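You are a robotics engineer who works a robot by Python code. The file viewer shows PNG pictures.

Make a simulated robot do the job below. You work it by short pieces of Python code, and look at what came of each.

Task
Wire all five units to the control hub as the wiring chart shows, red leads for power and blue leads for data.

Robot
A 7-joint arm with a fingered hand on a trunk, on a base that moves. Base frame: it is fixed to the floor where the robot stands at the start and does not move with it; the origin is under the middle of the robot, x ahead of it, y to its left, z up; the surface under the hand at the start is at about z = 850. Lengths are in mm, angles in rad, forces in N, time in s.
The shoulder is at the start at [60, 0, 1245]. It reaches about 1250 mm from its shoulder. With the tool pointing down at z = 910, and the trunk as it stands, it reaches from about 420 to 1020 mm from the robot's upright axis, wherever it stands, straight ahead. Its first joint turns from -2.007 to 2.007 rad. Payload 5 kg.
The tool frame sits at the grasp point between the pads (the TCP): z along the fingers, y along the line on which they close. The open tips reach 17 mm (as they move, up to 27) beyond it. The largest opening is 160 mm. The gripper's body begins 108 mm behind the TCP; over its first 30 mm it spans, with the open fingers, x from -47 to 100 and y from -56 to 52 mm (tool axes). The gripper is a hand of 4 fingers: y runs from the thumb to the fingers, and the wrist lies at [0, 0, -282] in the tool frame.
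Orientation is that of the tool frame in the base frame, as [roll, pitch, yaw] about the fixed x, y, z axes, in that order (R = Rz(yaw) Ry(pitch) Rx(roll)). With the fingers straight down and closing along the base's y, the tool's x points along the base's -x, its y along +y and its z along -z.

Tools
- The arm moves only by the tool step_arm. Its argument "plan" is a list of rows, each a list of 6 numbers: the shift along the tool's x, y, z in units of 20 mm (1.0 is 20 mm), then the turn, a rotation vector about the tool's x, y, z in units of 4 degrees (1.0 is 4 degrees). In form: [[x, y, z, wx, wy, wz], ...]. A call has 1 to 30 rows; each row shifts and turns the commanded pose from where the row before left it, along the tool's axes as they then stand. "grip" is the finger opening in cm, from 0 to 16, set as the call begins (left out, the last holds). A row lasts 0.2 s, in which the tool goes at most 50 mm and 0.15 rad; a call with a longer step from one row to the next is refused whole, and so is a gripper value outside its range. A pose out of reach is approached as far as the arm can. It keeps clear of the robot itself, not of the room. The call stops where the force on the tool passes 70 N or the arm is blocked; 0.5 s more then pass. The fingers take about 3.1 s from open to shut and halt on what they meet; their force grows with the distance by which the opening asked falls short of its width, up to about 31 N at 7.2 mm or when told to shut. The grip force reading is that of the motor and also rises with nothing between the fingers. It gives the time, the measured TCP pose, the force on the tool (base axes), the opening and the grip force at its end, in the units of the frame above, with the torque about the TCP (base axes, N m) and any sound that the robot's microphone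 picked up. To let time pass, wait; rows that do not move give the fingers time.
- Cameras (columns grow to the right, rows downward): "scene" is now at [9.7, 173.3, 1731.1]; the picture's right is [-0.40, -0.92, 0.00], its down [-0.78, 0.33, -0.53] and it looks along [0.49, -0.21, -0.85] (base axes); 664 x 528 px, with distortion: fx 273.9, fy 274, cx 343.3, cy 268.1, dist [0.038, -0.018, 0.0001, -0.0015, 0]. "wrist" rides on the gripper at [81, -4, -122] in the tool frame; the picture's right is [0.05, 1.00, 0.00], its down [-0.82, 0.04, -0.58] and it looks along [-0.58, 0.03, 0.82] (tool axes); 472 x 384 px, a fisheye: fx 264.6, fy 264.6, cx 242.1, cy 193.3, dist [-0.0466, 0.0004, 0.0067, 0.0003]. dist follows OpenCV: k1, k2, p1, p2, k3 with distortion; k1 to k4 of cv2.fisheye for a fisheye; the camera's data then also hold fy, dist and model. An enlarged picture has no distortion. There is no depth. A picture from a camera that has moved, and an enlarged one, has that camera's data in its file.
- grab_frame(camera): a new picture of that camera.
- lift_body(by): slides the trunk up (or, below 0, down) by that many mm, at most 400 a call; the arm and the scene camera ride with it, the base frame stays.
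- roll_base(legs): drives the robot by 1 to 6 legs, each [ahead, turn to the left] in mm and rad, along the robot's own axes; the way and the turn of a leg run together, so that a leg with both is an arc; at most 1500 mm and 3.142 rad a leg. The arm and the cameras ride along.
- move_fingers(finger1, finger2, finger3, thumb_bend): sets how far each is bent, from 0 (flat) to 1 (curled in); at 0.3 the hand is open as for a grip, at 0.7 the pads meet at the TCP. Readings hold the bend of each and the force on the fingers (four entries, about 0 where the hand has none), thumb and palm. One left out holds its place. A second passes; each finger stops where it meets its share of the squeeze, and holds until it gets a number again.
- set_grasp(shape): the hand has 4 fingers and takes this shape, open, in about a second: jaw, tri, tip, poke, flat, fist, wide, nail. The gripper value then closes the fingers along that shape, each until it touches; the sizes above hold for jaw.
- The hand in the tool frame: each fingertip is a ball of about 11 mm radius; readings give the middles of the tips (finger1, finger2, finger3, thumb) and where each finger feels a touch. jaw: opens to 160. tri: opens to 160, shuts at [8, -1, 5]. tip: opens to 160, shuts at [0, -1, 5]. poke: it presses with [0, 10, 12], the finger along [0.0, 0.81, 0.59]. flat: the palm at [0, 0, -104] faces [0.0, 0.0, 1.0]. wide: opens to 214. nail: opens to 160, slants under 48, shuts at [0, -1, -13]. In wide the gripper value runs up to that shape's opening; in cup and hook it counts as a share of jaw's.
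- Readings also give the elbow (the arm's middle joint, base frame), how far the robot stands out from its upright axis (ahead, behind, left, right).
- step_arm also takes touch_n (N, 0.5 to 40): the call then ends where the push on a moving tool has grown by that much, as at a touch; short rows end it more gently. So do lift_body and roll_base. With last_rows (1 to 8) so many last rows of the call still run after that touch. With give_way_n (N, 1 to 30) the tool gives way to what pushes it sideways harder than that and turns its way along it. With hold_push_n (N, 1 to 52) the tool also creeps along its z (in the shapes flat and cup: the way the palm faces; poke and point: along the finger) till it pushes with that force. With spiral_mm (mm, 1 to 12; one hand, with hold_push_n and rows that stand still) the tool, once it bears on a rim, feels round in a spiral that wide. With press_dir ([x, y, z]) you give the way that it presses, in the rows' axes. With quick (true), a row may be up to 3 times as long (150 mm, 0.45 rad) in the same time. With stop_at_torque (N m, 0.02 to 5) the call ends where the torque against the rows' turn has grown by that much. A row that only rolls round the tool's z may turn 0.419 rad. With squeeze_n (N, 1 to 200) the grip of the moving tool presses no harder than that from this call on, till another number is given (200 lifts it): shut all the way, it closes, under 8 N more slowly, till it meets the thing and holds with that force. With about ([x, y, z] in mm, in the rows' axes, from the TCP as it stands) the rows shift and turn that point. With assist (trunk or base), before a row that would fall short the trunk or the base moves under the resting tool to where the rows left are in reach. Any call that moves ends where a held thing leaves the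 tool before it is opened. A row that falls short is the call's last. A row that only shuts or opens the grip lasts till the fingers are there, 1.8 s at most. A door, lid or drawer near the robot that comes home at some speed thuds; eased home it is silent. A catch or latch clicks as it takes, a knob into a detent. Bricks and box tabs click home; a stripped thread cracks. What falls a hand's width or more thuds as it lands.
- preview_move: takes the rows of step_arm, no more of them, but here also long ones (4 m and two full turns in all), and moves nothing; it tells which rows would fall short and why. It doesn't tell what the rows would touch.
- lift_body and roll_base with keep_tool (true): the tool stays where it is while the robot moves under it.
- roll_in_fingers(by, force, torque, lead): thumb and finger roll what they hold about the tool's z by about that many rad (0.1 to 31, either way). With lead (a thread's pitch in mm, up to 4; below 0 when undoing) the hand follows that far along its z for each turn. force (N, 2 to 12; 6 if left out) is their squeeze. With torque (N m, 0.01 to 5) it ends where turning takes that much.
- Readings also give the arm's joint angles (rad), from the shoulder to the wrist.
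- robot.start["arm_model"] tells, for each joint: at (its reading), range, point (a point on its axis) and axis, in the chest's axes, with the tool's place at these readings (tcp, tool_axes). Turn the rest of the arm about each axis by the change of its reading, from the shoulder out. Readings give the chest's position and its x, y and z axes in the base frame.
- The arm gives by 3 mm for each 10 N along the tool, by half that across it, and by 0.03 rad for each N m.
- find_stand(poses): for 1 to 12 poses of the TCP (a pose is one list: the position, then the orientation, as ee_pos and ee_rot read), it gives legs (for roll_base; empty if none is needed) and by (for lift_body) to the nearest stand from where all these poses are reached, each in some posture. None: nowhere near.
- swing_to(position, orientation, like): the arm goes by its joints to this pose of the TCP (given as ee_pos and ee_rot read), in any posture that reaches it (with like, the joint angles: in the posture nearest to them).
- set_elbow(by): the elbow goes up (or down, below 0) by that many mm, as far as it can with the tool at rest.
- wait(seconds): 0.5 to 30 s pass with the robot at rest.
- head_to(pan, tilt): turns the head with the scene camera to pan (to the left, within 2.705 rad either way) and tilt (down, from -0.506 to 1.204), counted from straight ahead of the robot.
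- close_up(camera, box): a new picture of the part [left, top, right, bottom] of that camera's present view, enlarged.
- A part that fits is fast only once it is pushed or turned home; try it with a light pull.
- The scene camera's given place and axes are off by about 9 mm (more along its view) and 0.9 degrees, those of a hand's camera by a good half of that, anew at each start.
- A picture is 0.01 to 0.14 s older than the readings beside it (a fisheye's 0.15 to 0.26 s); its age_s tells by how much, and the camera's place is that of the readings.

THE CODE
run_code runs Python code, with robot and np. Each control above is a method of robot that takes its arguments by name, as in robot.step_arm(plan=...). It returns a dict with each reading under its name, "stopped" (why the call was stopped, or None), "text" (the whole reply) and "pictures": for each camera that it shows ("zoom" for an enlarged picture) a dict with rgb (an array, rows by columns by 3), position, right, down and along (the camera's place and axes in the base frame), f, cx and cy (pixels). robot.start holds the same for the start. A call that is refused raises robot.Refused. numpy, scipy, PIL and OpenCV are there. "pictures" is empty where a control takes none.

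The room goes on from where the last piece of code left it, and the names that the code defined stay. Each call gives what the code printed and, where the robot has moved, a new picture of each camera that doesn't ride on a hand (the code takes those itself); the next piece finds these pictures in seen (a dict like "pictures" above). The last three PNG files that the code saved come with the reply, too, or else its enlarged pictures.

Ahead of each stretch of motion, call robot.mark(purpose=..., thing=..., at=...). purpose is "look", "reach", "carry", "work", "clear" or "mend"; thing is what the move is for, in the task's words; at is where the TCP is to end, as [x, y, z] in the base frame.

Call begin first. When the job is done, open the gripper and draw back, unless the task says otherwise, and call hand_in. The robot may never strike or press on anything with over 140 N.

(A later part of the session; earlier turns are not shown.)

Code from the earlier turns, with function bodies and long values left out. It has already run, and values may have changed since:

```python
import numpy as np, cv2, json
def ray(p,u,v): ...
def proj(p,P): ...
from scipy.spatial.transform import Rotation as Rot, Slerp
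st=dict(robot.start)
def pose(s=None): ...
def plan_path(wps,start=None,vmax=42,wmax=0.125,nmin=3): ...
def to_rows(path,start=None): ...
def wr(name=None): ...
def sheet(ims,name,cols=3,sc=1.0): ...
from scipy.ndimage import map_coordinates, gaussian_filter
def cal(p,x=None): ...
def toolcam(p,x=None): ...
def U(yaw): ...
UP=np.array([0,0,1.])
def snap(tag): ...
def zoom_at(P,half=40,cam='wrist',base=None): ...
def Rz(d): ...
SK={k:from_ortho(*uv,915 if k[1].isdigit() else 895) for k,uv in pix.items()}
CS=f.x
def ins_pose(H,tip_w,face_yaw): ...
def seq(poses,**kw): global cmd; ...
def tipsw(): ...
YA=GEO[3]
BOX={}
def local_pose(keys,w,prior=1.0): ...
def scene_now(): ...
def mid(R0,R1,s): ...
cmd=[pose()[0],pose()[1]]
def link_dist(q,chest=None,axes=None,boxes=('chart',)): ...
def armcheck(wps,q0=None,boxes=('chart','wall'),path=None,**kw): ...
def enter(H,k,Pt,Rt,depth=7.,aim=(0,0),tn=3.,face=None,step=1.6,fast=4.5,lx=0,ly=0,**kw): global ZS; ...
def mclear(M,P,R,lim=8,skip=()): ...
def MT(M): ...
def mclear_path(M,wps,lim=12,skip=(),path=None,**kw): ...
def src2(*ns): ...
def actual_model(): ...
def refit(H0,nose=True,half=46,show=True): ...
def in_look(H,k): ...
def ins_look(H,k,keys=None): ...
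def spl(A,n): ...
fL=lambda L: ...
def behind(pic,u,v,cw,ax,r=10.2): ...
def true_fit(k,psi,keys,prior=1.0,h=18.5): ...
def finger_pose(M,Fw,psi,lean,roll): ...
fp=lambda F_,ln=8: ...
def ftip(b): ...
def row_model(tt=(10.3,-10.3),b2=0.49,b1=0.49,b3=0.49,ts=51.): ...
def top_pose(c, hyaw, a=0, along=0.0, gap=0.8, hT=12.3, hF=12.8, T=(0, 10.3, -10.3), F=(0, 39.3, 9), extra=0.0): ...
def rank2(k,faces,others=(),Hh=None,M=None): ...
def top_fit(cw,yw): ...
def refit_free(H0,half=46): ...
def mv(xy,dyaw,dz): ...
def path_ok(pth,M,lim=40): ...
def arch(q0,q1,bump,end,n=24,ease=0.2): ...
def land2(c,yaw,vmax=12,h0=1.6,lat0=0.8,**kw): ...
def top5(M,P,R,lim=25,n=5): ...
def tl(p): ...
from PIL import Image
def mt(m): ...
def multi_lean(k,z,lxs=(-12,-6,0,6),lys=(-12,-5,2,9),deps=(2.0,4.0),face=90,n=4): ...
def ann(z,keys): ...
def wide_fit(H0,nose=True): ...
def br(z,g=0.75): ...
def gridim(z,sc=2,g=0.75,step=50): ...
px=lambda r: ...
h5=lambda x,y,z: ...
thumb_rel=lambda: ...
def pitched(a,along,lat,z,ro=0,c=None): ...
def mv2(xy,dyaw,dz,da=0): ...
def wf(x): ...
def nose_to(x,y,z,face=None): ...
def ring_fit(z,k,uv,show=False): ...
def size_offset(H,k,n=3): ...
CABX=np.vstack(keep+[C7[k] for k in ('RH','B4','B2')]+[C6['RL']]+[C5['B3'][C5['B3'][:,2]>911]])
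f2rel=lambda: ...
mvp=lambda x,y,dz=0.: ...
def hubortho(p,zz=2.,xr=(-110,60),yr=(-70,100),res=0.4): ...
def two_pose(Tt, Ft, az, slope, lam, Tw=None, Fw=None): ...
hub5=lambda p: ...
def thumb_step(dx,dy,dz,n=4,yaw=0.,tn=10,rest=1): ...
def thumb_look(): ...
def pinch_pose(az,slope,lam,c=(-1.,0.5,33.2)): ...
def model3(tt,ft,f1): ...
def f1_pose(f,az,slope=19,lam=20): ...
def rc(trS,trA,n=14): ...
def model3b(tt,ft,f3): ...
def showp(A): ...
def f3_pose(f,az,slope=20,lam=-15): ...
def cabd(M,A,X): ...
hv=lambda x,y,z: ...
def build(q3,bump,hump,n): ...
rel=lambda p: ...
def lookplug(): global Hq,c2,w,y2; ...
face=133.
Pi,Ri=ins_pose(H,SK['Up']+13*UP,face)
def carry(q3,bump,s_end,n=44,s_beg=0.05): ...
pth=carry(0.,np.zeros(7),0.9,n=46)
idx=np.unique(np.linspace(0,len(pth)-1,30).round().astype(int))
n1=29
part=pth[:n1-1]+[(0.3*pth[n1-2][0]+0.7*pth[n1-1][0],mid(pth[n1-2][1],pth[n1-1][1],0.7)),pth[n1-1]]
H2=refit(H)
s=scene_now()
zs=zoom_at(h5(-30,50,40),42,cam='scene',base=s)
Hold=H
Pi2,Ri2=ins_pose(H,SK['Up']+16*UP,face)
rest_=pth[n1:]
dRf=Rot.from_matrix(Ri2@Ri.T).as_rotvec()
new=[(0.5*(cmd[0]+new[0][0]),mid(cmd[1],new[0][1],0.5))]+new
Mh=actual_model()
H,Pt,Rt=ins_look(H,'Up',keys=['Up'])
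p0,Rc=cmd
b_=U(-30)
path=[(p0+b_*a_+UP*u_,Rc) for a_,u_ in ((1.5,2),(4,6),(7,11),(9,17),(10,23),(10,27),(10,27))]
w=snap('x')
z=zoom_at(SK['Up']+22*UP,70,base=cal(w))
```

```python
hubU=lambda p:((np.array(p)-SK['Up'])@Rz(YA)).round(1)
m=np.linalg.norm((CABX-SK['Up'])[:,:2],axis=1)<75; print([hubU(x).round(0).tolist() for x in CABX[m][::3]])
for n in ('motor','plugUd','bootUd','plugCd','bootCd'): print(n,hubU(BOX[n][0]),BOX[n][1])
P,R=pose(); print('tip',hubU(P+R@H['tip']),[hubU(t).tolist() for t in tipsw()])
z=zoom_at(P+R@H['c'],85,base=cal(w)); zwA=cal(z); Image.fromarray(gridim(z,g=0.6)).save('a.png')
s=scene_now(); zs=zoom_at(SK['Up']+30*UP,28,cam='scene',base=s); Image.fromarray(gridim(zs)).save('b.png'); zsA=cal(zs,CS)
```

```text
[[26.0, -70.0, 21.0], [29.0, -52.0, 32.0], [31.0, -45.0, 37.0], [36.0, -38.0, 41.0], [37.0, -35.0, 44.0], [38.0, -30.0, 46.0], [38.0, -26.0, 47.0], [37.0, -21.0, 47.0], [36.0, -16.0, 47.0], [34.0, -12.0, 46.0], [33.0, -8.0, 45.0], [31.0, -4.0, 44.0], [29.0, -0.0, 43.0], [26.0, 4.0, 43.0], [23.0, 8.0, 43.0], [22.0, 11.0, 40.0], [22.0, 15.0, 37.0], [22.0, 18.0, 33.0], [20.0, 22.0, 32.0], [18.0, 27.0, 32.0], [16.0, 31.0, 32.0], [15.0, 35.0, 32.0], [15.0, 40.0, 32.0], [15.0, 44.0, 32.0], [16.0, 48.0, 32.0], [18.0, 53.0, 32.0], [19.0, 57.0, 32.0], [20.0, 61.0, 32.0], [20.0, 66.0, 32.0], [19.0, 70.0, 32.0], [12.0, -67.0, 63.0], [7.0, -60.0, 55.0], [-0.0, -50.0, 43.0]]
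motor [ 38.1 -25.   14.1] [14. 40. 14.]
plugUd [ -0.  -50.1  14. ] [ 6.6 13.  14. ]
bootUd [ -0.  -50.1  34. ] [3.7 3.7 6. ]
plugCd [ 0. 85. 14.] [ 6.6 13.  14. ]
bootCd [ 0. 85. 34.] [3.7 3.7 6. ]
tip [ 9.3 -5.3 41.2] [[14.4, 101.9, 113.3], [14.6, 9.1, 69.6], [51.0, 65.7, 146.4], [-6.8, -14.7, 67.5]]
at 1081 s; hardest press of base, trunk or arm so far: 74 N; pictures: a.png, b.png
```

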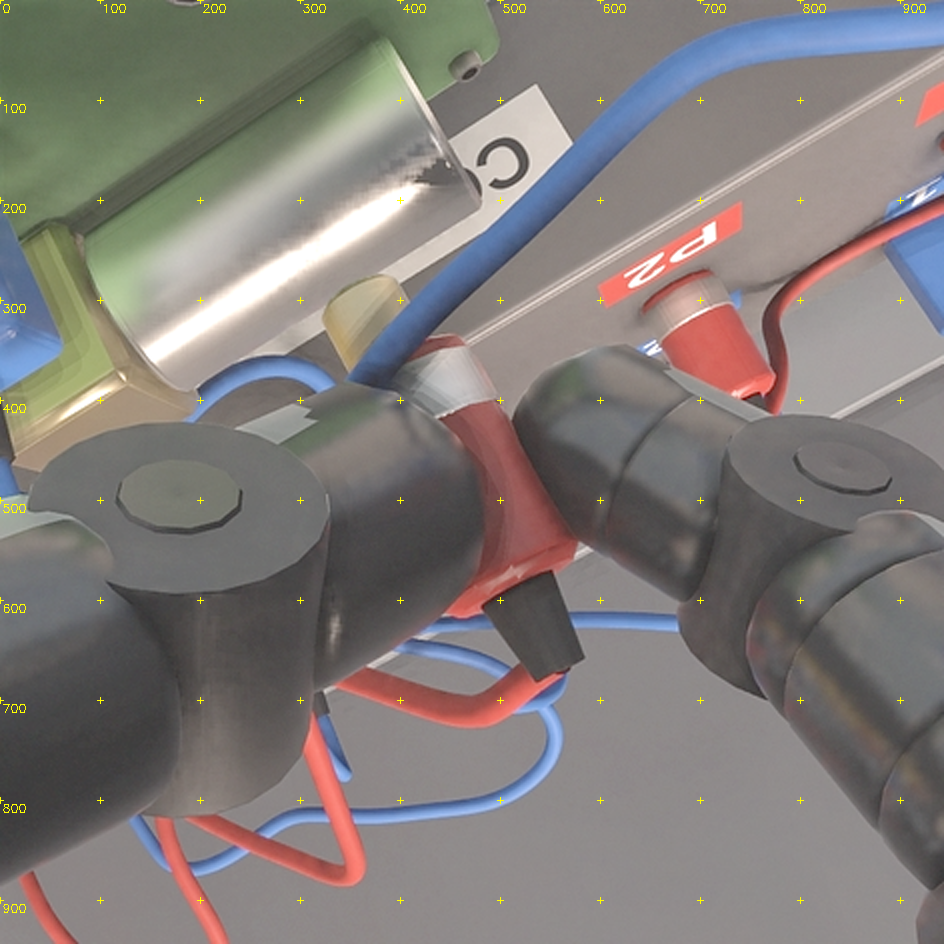

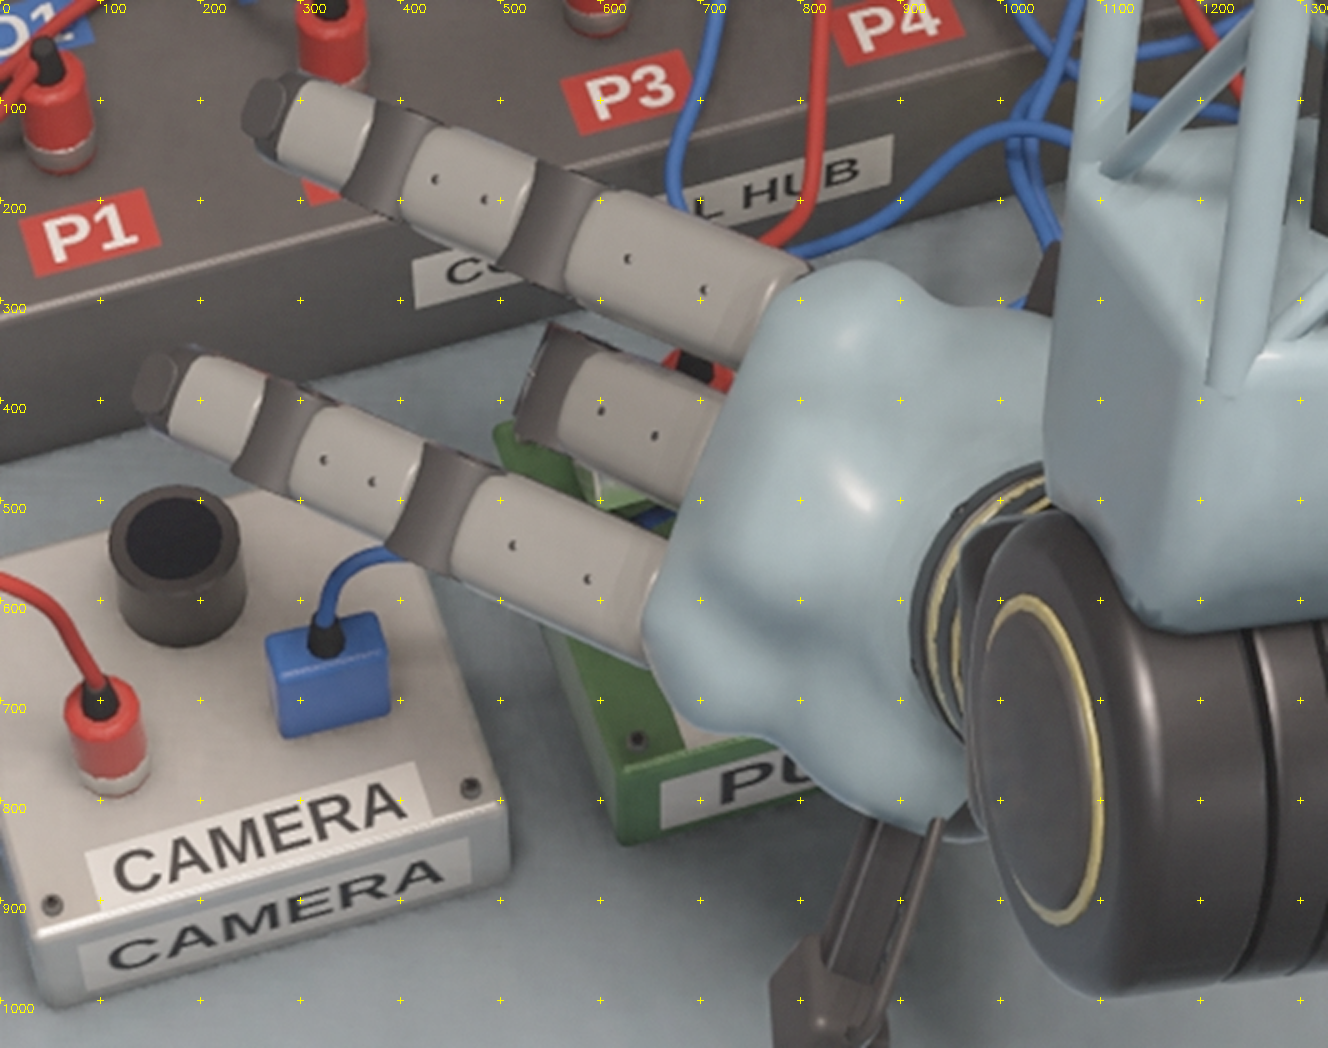

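```python
p0,Rc=cmd
path=[(p0+hv(a_,-a_*0.2,u_),Rc) for a_,u_ in ((2,1),(6,3),(10,7),(13,12),(14,18),(14,22),(14,22))]
qs=armcheck(None,path=path); print(robot.preview_move(plan=to_rows(path))['text'].split('\n')[0])
r=seq(path)
w=snap('x'); P,R=pose(); z=zoom_at(P+R@H['tip'],70,base=cal(w)); sheet([w,br(z,0.65)],'a.png',2); print('tip',hubU(P+R@H['tip']))
```

```text
arm axis distances {'wdrum/chart': (110, '3/7')} end q [ 0.41  1.03  0.11  2.5  -0.19 -1.13 -1.1 ] elbow [ 474. -175. 1612.]
every row is in reach
t 1082.3 stop None pos [564.8, -92.3, 971.1] F [0.4, 0.9, 0.0] T [0.0, 0.0, -0.01] q [0.407, 1.023, 0.106, 2.501, -0.19, -1.127, -1.098]
   bend [0.0, 0.59, 0.0, 0.76] ff [0.0, 5.8, 0.0, 0.0, 5.7, 0.1] tips [-0.3, 31.4, 8.9] [-0.2, 3.2, -6.3] err [ 1.23 -0.66 -0.97] [-0.08  0.16  0.07]
   >> touch: [-, [-1.7, 25.1, 5.4], -, [-2.4, 11.2, -0.8]]
   >> joints allow a turn about the tool's z of: [3.665, -3.491]
   >> hardest press of base, trunk or arm so far: 74 N
   >> stops so far: 1
tip [24.4 -7.5 63.8]
at 1082 s; hardest press of base, trunk or arm so far: 74 N; pictures: scene, a.png
```

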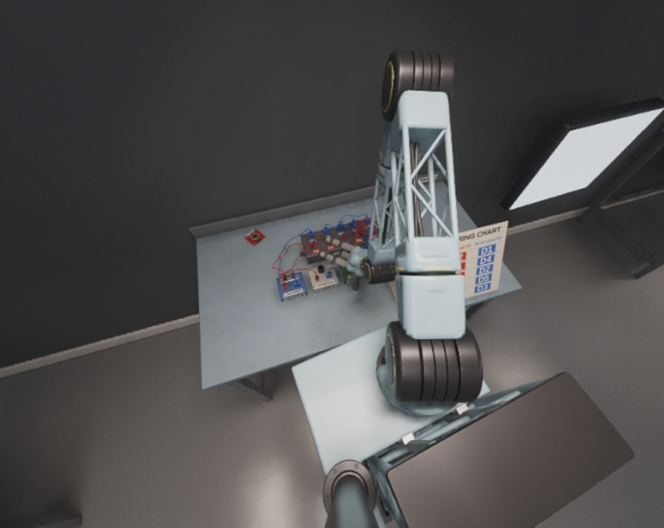

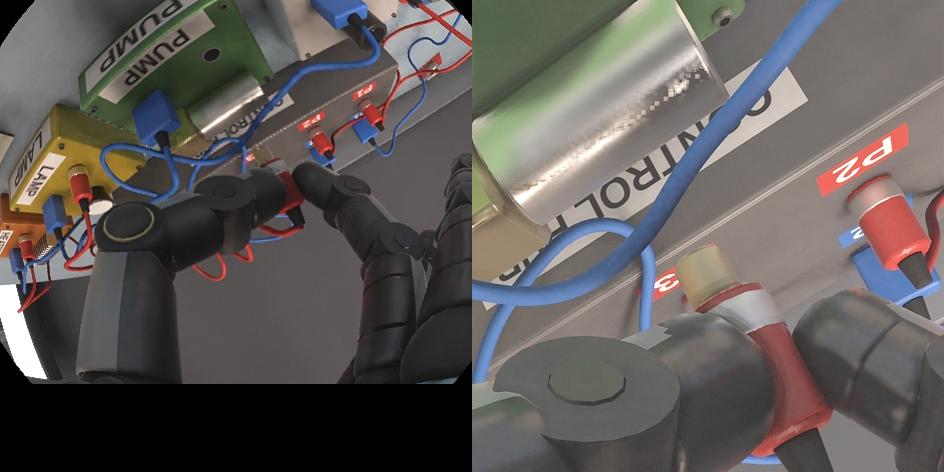

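```python
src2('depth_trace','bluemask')
zprev=zwA
z=zoom_at(P+R@H['tip']-UP*22,75,base=cal(w)); zwA=cal(z); Image.fromarray(gridim(z,g=0.65)).save('a.png')
s=scene_now(); zs=zoom_at(SK['Up']+30*UP,22,cam='scene',base=s); Image.fromarray(gridim(zs)).save('b.png'); zsA=cal(zs,CS)
```

```text
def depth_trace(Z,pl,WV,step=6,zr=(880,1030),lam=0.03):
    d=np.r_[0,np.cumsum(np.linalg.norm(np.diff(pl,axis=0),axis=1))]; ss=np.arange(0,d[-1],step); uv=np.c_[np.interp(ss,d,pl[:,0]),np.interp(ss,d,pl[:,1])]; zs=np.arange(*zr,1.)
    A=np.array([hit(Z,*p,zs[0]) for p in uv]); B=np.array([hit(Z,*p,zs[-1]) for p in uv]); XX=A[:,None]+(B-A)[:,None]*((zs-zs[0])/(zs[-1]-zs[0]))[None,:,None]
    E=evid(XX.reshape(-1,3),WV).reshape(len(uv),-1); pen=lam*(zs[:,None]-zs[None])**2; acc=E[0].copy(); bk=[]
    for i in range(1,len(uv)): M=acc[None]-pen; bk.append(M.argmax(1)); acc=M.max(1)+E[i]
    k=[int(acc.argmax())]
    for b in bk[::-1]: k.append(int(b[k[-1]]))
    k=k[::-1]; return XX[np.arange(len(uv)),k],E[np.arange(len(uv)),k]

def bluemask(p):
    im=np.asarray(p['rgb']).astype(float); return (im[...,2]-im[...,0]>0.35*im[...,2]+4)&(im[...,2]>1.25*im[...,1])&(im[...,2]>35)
at 1082 s; hardest press of base, trunk or arm so far: 74 N; pictures: a.png, b.png
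```

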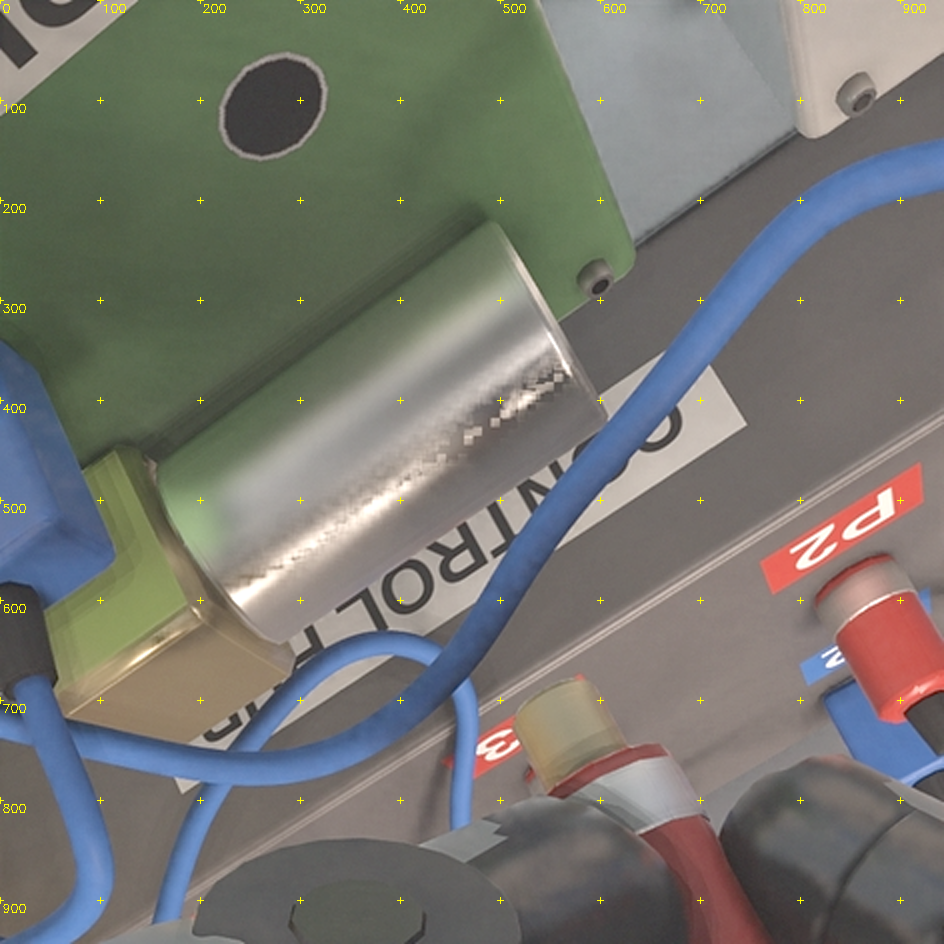

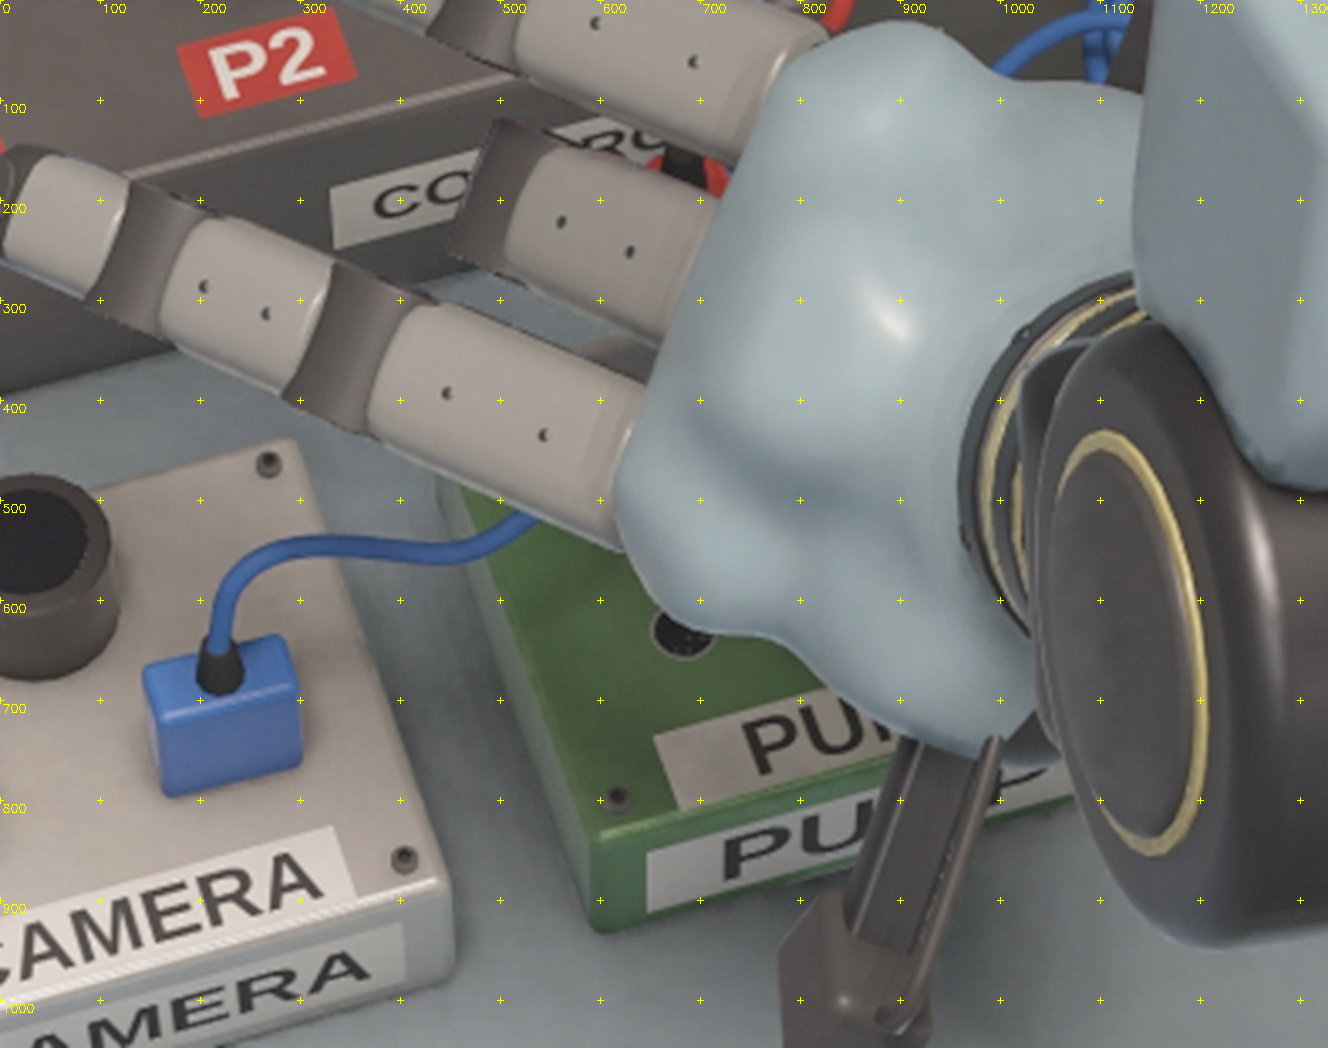

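```python
def widths(z,tr,n=14):
    a=spl(np.array(tr)/2.,n); t=np.gradient(a,axis=0); t/=np.linalg.norm(t,axis=1)[:,None]; im=np.asarray(z['rgb']).astype(float); b=(im[...,2]-im[...,0])/(im.sum(2)+10); out=[]
    for p,tt in zip(a,t):
        nn=np.array([-tt[1],tt[0]]); s_=np.arange(-24,24.01,0.2); prof=np.mean([map_coordinates(b,[(p[1]+k*tt[1]+s_*nn[1]),(p[0]+k*tt[0]+s_*nn[0])],order=1,mode='nearest') for k in (-3,0,3)],0)
        i0=np.argmin(np.abs(s_)); pk=np.median(prof[i0-15:i0+15]); lo=i0; hi=i0; bl=np.median(prof[:12]); bh=np.median(prof[-12:])
        while lo>0 and prof[lo]>(pk+bl)/2: lo-=1
        while hi<len(s_)-1 and prof[hi]>(pk+bh)/2: hi+=1
        out.append((p+nn*(s_[lo]+s_[hi])/2,s_[hi]-s_[lo]))
    return out
def wdepth(z,tr,D,n=14):
    X=[]
    for p,wd in widths(z,tr,n):
        o,d=ray(z,*p); ca=d@z['along']; X.append(o+d*(z['f']*D/wd)/ca**1.5)
    return np.array(X)
trP=[(420,325),(480,262),(560,180),(640,95),(720,45),(820,25)]
for D in (4.0,4.3,4.6): print(D,[hubU(x).round(0).tolist() for x in wdepth(zprev,trP,D,6)])
tr=[(110,750),(200,765),(290,768),(380,735),(470,640),(540,535),(620,435),(700,335),(790,225),(880,172)]
for D in (4.0,4.3): print(D,[hubU(x).round(0).tolist() for x in wdepth(zwA,tr,D,14)])
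# cross-check with the part seen by both cameras
z2=zoom_at(SK['Up']+hv(10,50,35),60,base=cal(w)); zw2=cal(z2); Image.fromarray(gridim(z2,g=0.65)).save('a.png')
```

```text
4.0 [[7.0, 1.0, 49.0], [4.0, 12.0, 47.0], [4.0, 23.0, 45.0], [-0.0, 32.0, 44.0], [-4.0, 41.0, 45.0], [-6.0, 49.0, 50.0]]
4.3 [[17.0, 0.0, 45.0], [14.0, 12.0, 44.0], [15.0, 23.0, 41.0], [10.0, 34.0, 40.0], [6.0, 43.0, 41.0], [4.0, 51.0, 46.0]]
4.6 [[28.0, -1.0, 42.0], [25.0, 12.0, 40.0], [25.0, 24.0, 37.0], [20.0, 35.0, 36.0], [16.0, 45.0, 37.0], [14.0, 54.0, 43.0]]
4.0 [[16.0, -54.0, 43.0], [27.0, -51.0, 44.0], [53.0, -51.0, 39.0], [22.0, -31.0, 56.0], [25.0, -22.0, 55.0], [26.0, -14.0, 52.0], [22.0, -6.0, 50.0], [18.0, 2.0, 49.0], [7.0, 10.0, 52.0], [11.0, 17.0, 48.0], [8.0, 24.0, 47.0], [7.0, 30.0, 45.0], [4.0, 36.0, 45.0], [-3.0, 40.0, 51.0]]
4.3 [[27.0, -59.0, 37.0], [38.0, -55.0, 39.0], [66.0, -55.0, 33.0], [33.0, -34.0, 52.0], [35.0, -25.0, 50.0], [37.0, -16.0, 47.0], [32.0, -7.0, 45.0], [28.0, 2.0, 44.0], [17.0, 10.0, 47.0], [20.0, 18.0, 42.0], [18.0, 25.0, 41.0], [17.0, 32.0, 39.0], [14.0, 38.0, 39.0], [5.0, 43.0, 45.0]]
at 1082 s; hardest press of base, trunk or arm so far: 74 N; pictures: a.png
```

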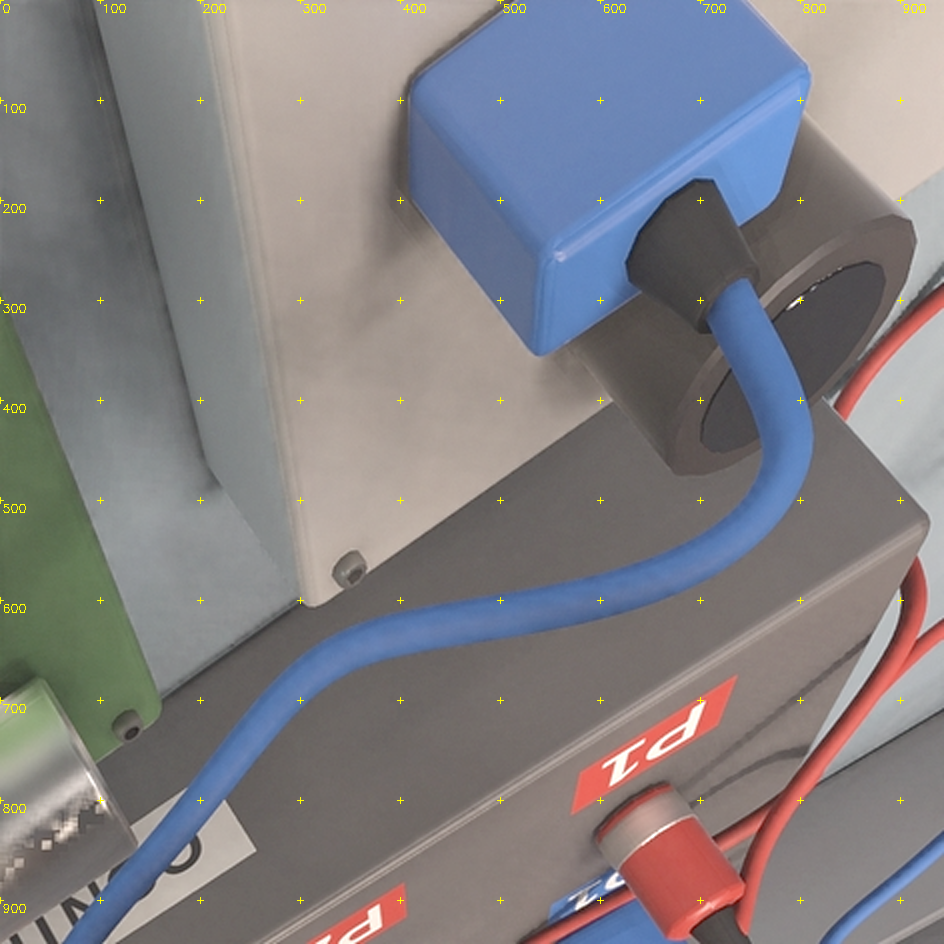

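```python
XB4u=np.array([SK['Up']+hv(*p) for p in ((22,-31,52),(24,-20,53),(22,-8,51),(16,2,49),(10,12,49),(7,22,47),(5,32,45),(2,42,46))]); XB4u=spl(XB4u,40)
bias=np.array([-2.64,1.03,1.2]); off=pose()[0]-cmd[0]   # true - read
tipc=lambda x,y,z:(ins_pose(H,SK['Up']+hv(x,y,z)-bias-off*0.8,face))
wps=[tipc(2,-4,67),tipc(-14,-2,60),tipc(-17,-1,42),tipc(-13,0,25),tipc(-4,0,16),tipc(0,0,12)]
path=plan_path(wps,vmax=9,wmax=0.08); qs=path_ok(path,Mh,lim=15)
for A in path: print(hubU(A[0]+A[1]@H['tip']),cabd(Mh,A,XB4u),end=' | ')
robot.mark(purpose='carry',thing='red lead to the pump power socket',at=[float(v) for v in ins_pose(H,SK['Up']-4.5*UP,face)[0]])
r=seq(path+[path[-1]]*2)
H,Pt,Rt=ins_look(H,'Up',keys=['Up'])
```

```text
arm axis distances {'wdrum/chart': (113, '12/12')} end q [ 0.39  1.19  0.1   2.47 -0.19 -1.27 -1.13] elbow [ 504. -180. 1536.]
  max dq 0.03 max step 9 mm 0.01 rad {'f2/motor': (6.8, '12/12')}
[19.3 -6.4 65.2] ('thumb', 28.2) | [12.2 -5.5 65.8] ('thumb', 31.7) | [ 3.8 -4.3 66.3] ('f2', 31.5) | [-4.1 -3.3 63.2] ('f2', 28.2) | [-11.6  -2.4  59.4] ('f2', 26.1) | [-13.7  -1.9  51.4] ('f2', 19.6) | [-15.   -1.4  42.9] ('f2', 13.8) | [-13.6  -0.9  34.4] ('f2', 7.2) | [-11.6  -0.4  26.1] ('f2', 1.5) | [-6.2 -0.3 19.5] ('f2', -3.1) | [-1.  -0.3 14.3] ('f2', -7.2) | [ 1.7 -0.3 11.6] ('f2', -8.6) | t 1085.4 stop None pos [543.1, -83.7, 917.4] F [0.29, -0.18, 0.08] T [0.01, 0.0, 0.01] q [0.393, 1.183, 0.094, 2.47, -0.188, -1.272, -1.129]
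   bend [0.0, 0.59, 0.0, 0.76] ff [0.0, 5.8, 0.0, 0.0, 5.7, 0.0] tips [-0.3, 31.4, 8.9] [-0.2, 3.2, -6.3] err [ 0.37 -1.1  -1.32] [-0.07 -0.12  0.14]
   >> touch: [-, [-2.5, 24.7, 5.6], -, [-1.5, 11.1, 0.7]]
   >> joints allow a turn about the tool's z of: [3.316, -3.316]
   >> hardest press of base, trunk or arm so far: 74 N
   >> stops so far: 1
inl 98 c [-3.76 16.12  6.94] tip [ 9.8   4.87 24.25] a 56.5 side -5.6
contact (off-centre deg, axial deg, dist) [(14.9, -3.4, 7.8), (13.0, 3.2, 10.6)] forces 5.8 5.7 span 32.0 opening 110.9
   offset d 6.0 back 2.6
Up [-0.48  0.85  0.  ] 0.25 60 0.85 False
TIP-SOCKET (hub axes) [ 1.33  1.12 11.02] axis deg [ 0.36 -0.19] face 133.0 true-read [-0.57  2.64  0.75]
at 1085 s; hardest press of base, trunk or arm so far: 74 N; pictures: scene, a.png
```

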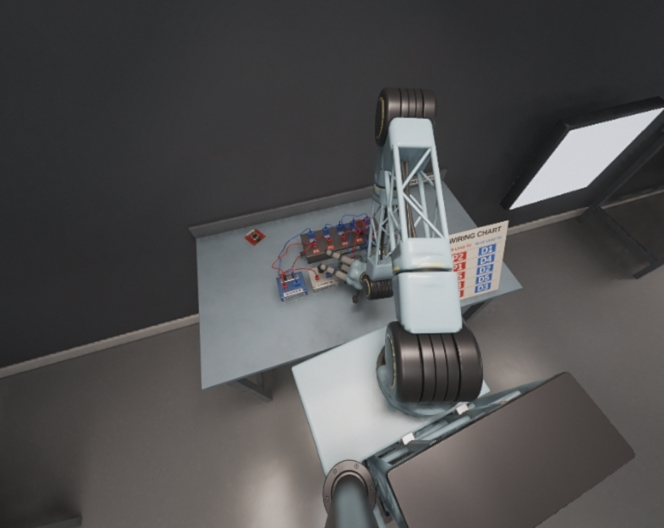

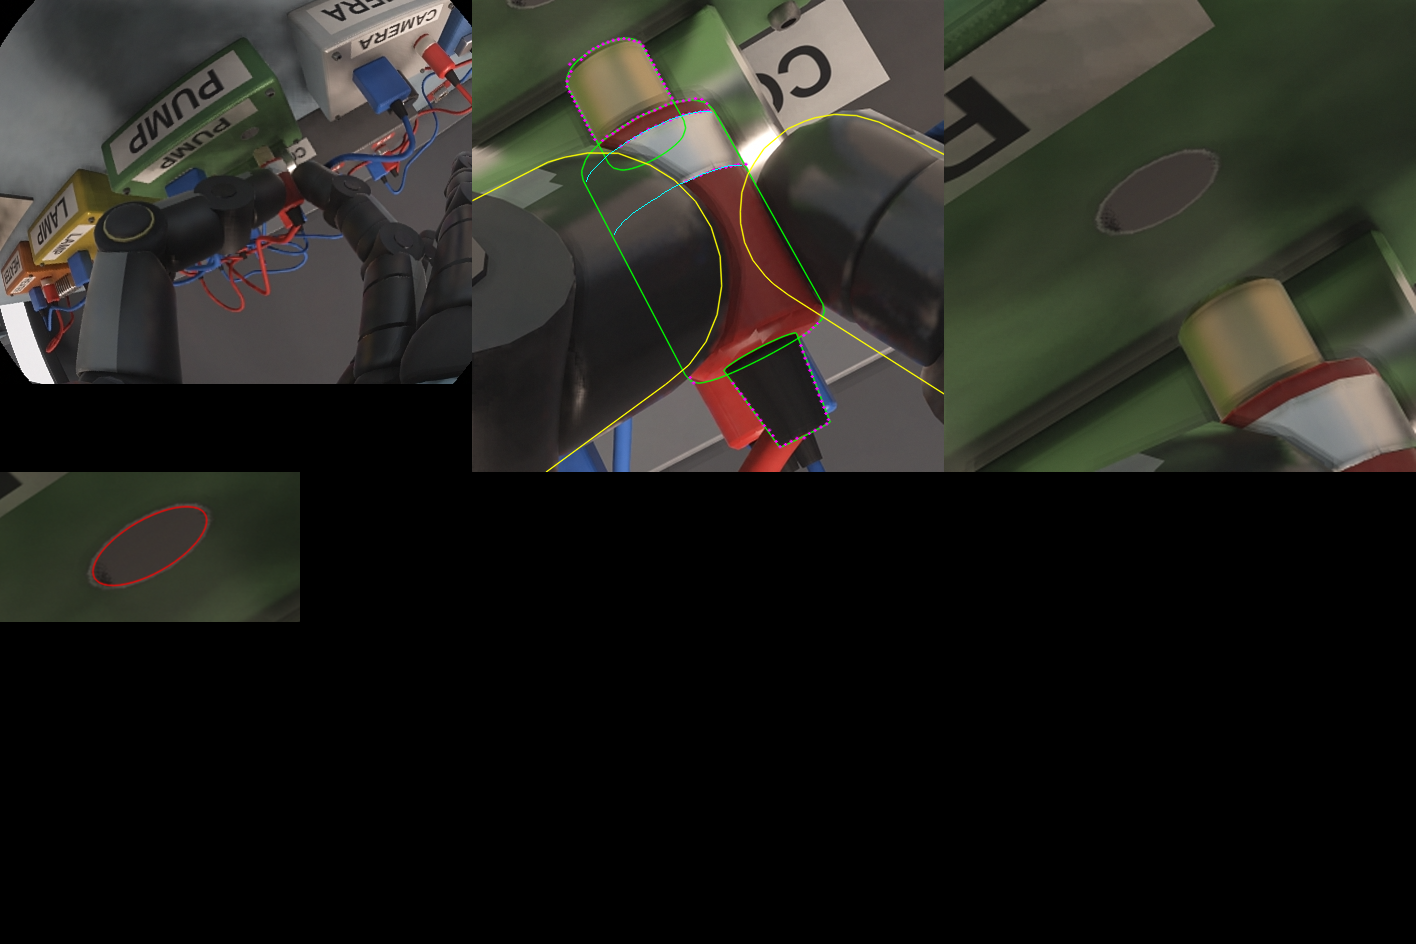

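```python
d=size_offset(H,'Up',n=4); print('size-based',(d@Rz(YA)).round(2))
Es=[]
for i in range(3):
    w=snap('ins Up'); Pt_,Rt_,ims=local_pose(['Up'],w,prior=0.5); Es.append((Pt_+Rt_@H['tip']-SK['Up'])@Rz(YA)); print(Es[-1].round(2))
P,R=pose(); print('by readings',hubU(P+R@H['tip']),'view dir',((SK['Up']-cal(w)['position'])/np.linalg.norm(SK['Up']-cal(w)['position'])@Rz(YA)).round(2))
```

```text
r 5.651 n 118 [-0.75  0.69 12.22]
  r 5.653 n 119 [-0.69  0.68 12.19]
  r 5.651 n 118 [-0.76  0.69 12.22]
  r 5.643 n 120 [-0.92  0.72 12.33]
size-based [-0.78  0.7  12.24]
Up [-0.49  0.81  0.  ] 0.2 59 0.85 False
[ 1.33  1.12 11.02]
Up [-0.48  0.83  0.  ] 0.23 60 0.85 False
[ 1.33  1.12 11.02]
Up [-0.48  0.83  0.  ] 0.24 60 0.85 False
[ 1.33  1.12 11.02]
by readings [ 2.2 -1.4 10.3] view dir [ 0.9  -0.12 -0.41]
at 1085 s; hardest press of base, trunk or arm so far: 74 N; pictures: 2916_zoom.png, 2918_zoom.png, 2920_zoom.png
```

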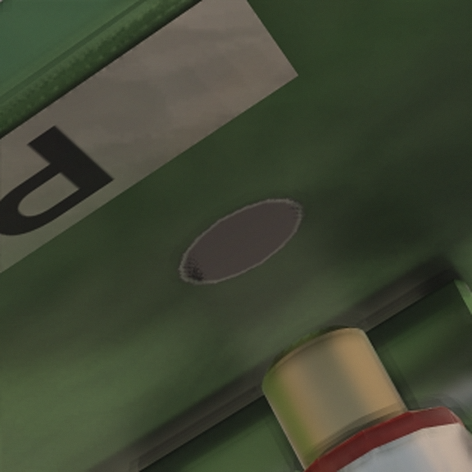

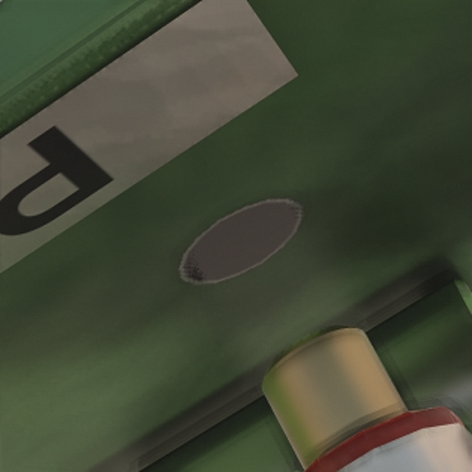

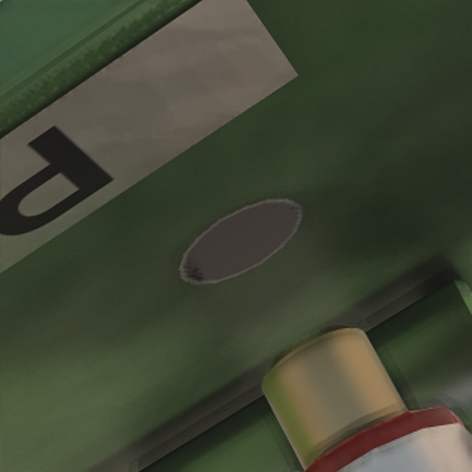

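```python
P,R=pose(); Pt=SK['Up']+hv(-0.65,0.6,12.1)-R@H['tip']; Rt=R
r=enter(H,'Up',Pt,Rt,depth=5,aim=(0,0),tn=2.2,face=133.,step=1.1)
Hs=in_look(H,'Up')
```

```text
t 1087.5 stop stopped in row 8: the force on the tool changed by as much as was asked; the commanded pose now lies on the row's line, as far along as the tool got pos [544.4, -84.4, 905.5] F [-0.1, -0.3, 0.5] T [0.03, -0.01, 0.0] q [0.4, 1.204, 0.099, 2.45, -0.183, -1.265, -1.131]
   bend [0.0, 0.59, 0.0, 0.76] ff [0.0, 6.2, 0.0, 0.0, 6.1, 0.0] tips [-0.3, 31.4, 8.9] [0.6, 4.1, -8.7] err [0. 0. 0.] [ 0.03 -0.05 -0.33]
   >> touch: [-, [-1.9, 24.6, 6.6], -, [-2.0, 10.2, 1.7]]
   >> joints allow a turn about the tool's z of: [3.316, -3.316]
   >> hardest press of base, trunk or arm so far: 74 N
   >> stops so far: 1
   >> stopped in row 8: the force on the tool changed by as much as was asked; the commanded pose now lies on the row's line, as far along as the tool got
depth about -0.1
inl 70 c [-3.95 16.53  6.85] tip [ 9.51  5.28 24.23] a 56.8 side -5.5
contact (off-centre deg, axial deg, dist) [(19.5, 4.7, 7.4), (23.4, 14.7, 12.3)] forces 6.2 6.1 span 32.5 opening 110.7
   offset d 6.8 back 3.1
tip rel socket [ 3.58 -2.27 -1.32] lean deg [-0.15  0.04]
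at 1087 s; hardest press of base, trunk or arm so far: 74 N; pictures: scene, a.png
```

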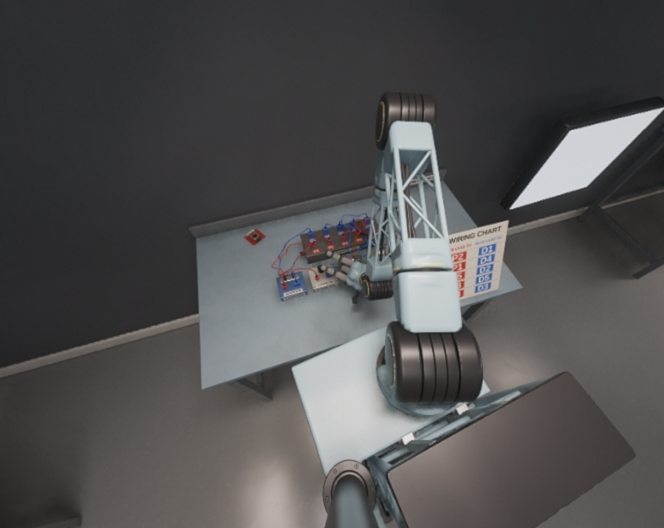

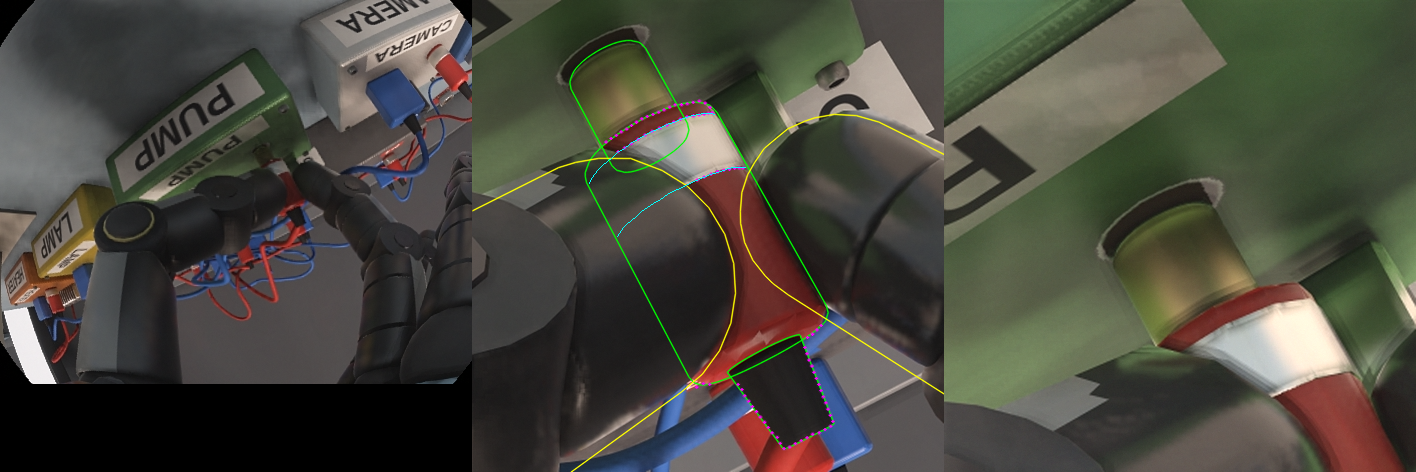

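```python
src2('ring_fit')
Hn=refit(Hs,nose=True)
try: d=size_offset(Hn,'Up',n=3); print((d@Rz(YA)).round(2))
except Exception as e: print(repr(e))
P,R=pose(); w_=wr(); z=zoom_at(SK['Up']+2*UP,16,base=cal(w_)); zt=toolcam(z); im=cv2.resize(br(z,0.55),None,fx=2,fy=2,interpolation=cv2.INTER_CUBIC)
ax=Hn['R'][:,0]
for dx,dz,c_ in ((0,0,(255,255,0)),(3,0,(0,255,255))):
    for a in range(0,360,6):
        u=proj(zt,Hn['tip']+R.T@(5.735*U(a)-hv(dx,0,dz)))[0]*2; cv2.circle(im,(int(u[0]),int(u[1])),1,c_,-1)
for r_,h_ in ((4.1,0),(4.9,0.8)):
    for a in range(0,360,6):
        u=proj(zt,Hn['tip']+R.T@(r_*U(a)+h_*UP))[0]*2; cv2.circle(im,(int(u[0]),int(u[1])),1,(255,0,255),-1)
Image.fromarray(im).save('a.png'); print(mclear(MT(actual_model()),P+np.array([-2.7,1,1.2]),R,lim=15))
```

```text
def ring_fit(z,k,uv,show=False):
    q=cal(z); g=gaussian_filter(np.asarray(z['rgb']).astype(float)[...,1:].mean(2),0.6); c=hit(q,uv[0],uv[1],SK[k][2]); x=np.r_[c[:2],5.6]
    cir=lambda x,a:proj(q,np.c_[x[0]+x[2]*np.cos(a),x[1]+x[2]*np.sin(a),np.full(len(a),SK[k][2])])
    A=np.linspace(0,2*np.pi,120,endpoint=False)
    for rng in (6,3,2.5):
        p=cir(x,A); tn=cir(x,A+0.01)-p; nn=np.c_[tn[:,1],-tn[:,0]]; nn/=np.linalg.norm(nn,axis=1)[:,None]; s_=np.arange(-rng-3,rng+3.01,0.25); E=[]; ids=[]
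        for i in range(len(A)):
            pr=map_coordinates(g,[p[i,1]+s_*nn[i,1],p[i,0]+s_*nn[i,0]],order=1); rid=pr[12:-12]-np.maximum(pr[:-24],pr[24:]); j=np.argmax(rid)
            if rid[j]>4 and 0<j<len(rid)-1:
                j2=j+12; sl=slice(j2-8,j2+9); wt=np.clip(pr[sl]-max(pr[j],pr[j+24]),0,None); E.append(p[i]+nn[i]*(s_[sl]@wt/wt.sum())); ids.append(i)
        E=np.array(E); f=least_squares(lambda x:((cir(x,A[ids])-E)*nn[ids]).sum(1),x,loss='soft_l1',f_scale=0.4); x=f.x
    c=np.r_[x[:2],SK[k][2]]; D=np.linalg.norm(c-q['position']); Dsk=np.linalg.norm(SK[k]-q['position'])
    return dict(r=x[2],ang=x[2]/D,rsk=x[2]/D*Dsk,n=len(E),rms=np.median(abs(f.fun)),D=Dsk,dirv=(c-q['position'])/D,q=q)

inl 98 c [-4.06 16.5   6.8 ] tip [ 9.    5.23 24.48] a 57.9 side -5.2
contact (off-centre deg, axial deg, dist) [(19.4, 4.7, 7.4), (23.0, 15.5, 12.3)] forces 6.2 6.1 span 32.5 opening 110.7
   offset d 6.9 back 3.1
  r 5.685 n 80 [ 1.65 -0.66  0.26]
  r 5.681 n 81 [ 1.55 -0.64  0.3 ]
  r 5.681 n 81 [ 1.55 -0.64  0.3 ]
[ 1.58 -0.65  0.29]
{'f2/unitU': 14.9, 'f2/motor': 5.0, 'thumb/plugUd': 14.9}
at 1087 s; hardest press of base, trunk or arm so far: 74 N; pictures: a.png
```

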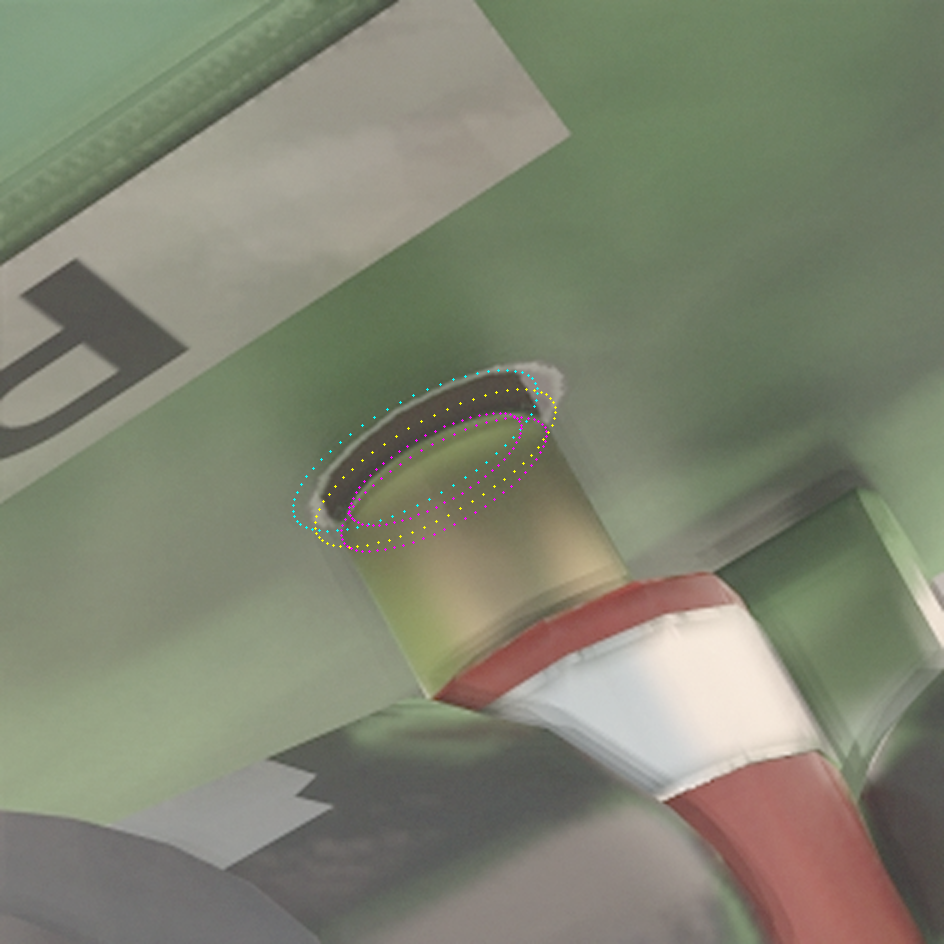

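```python
p0,Rc=cmd; dl=hv(-1.9,0.7,0); z_touch=pose()[0][2]-0.2
path=[(p0+UP*1.6+dl*0.3,Rc),(p0+UP*2.0+dl*0.9,Rc),(p0+UP*1.8+dl,Rc)]+[(p0+dl+UP*(1.8-1.0*i),Rc) for i in range(1,7)]
r=seq(path,touch_n=2.5); print('depth about %.1f'%(z_touch-pose()[0][2]))
Hs=in_look(Hn,'Up')
```

```text
t 1089.9 stop stopped in row 9: the force on the tool changed by as much as was asked; the commanded pose now lies on the row's line, as far along as the tool got pos [541.8, -83.2, 902.2] F [-1.3, 0.3, -0.1] T [-0.01, 0.0, 0.01] q [0.398, 1.213, 0.098, 2.45, -0.183, -1.272, -1.131]
   bend [0.0, 0.59, 0.0, 0.76] ff [0.0, 6.1, 0.1, 0.0, 6.2, 0.0] tips [-0.3, 31.4, 8.9] [0.6, 4.1, -8.7] err [0. 0. 0.] [ 0.11  0.13 -0.28]
   >> touch: [-, [-2.7, 25.4, 5.8], -, [-2.5, 8.7, 2.2]]
   >> joints allow a turn about the tool's z of: [3.316, -3.316]
   >> hardest press of base, trunk or arm so far: 74 N
   >> stops so far: 1
   >> stopped in row 9: the force on the tool changed by as much as was asked; the commanded pose now lies on the row's line, as far along as the tool got
depth about 3.1
inl 73 c [-4.01 16.42  7.12] tip [10.1   5.41 24.14] a 55.0 side -5.3
contact (off-centre deg, axial deg, dist) [(20.3, -6.7, 7.2), (30.1, 17.6, 12.2)] forces 6.1 6.2 span 32.5 opening 110.8
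   offset d 7.1 back 3.1
tip rel socket [ 0.6  -0.54 -4.86] lean deg [ 1.14 -1.45]
at 1090 s; hardest press of base, trunk or arm so far: 74 N; pictures: scene, a.png
```

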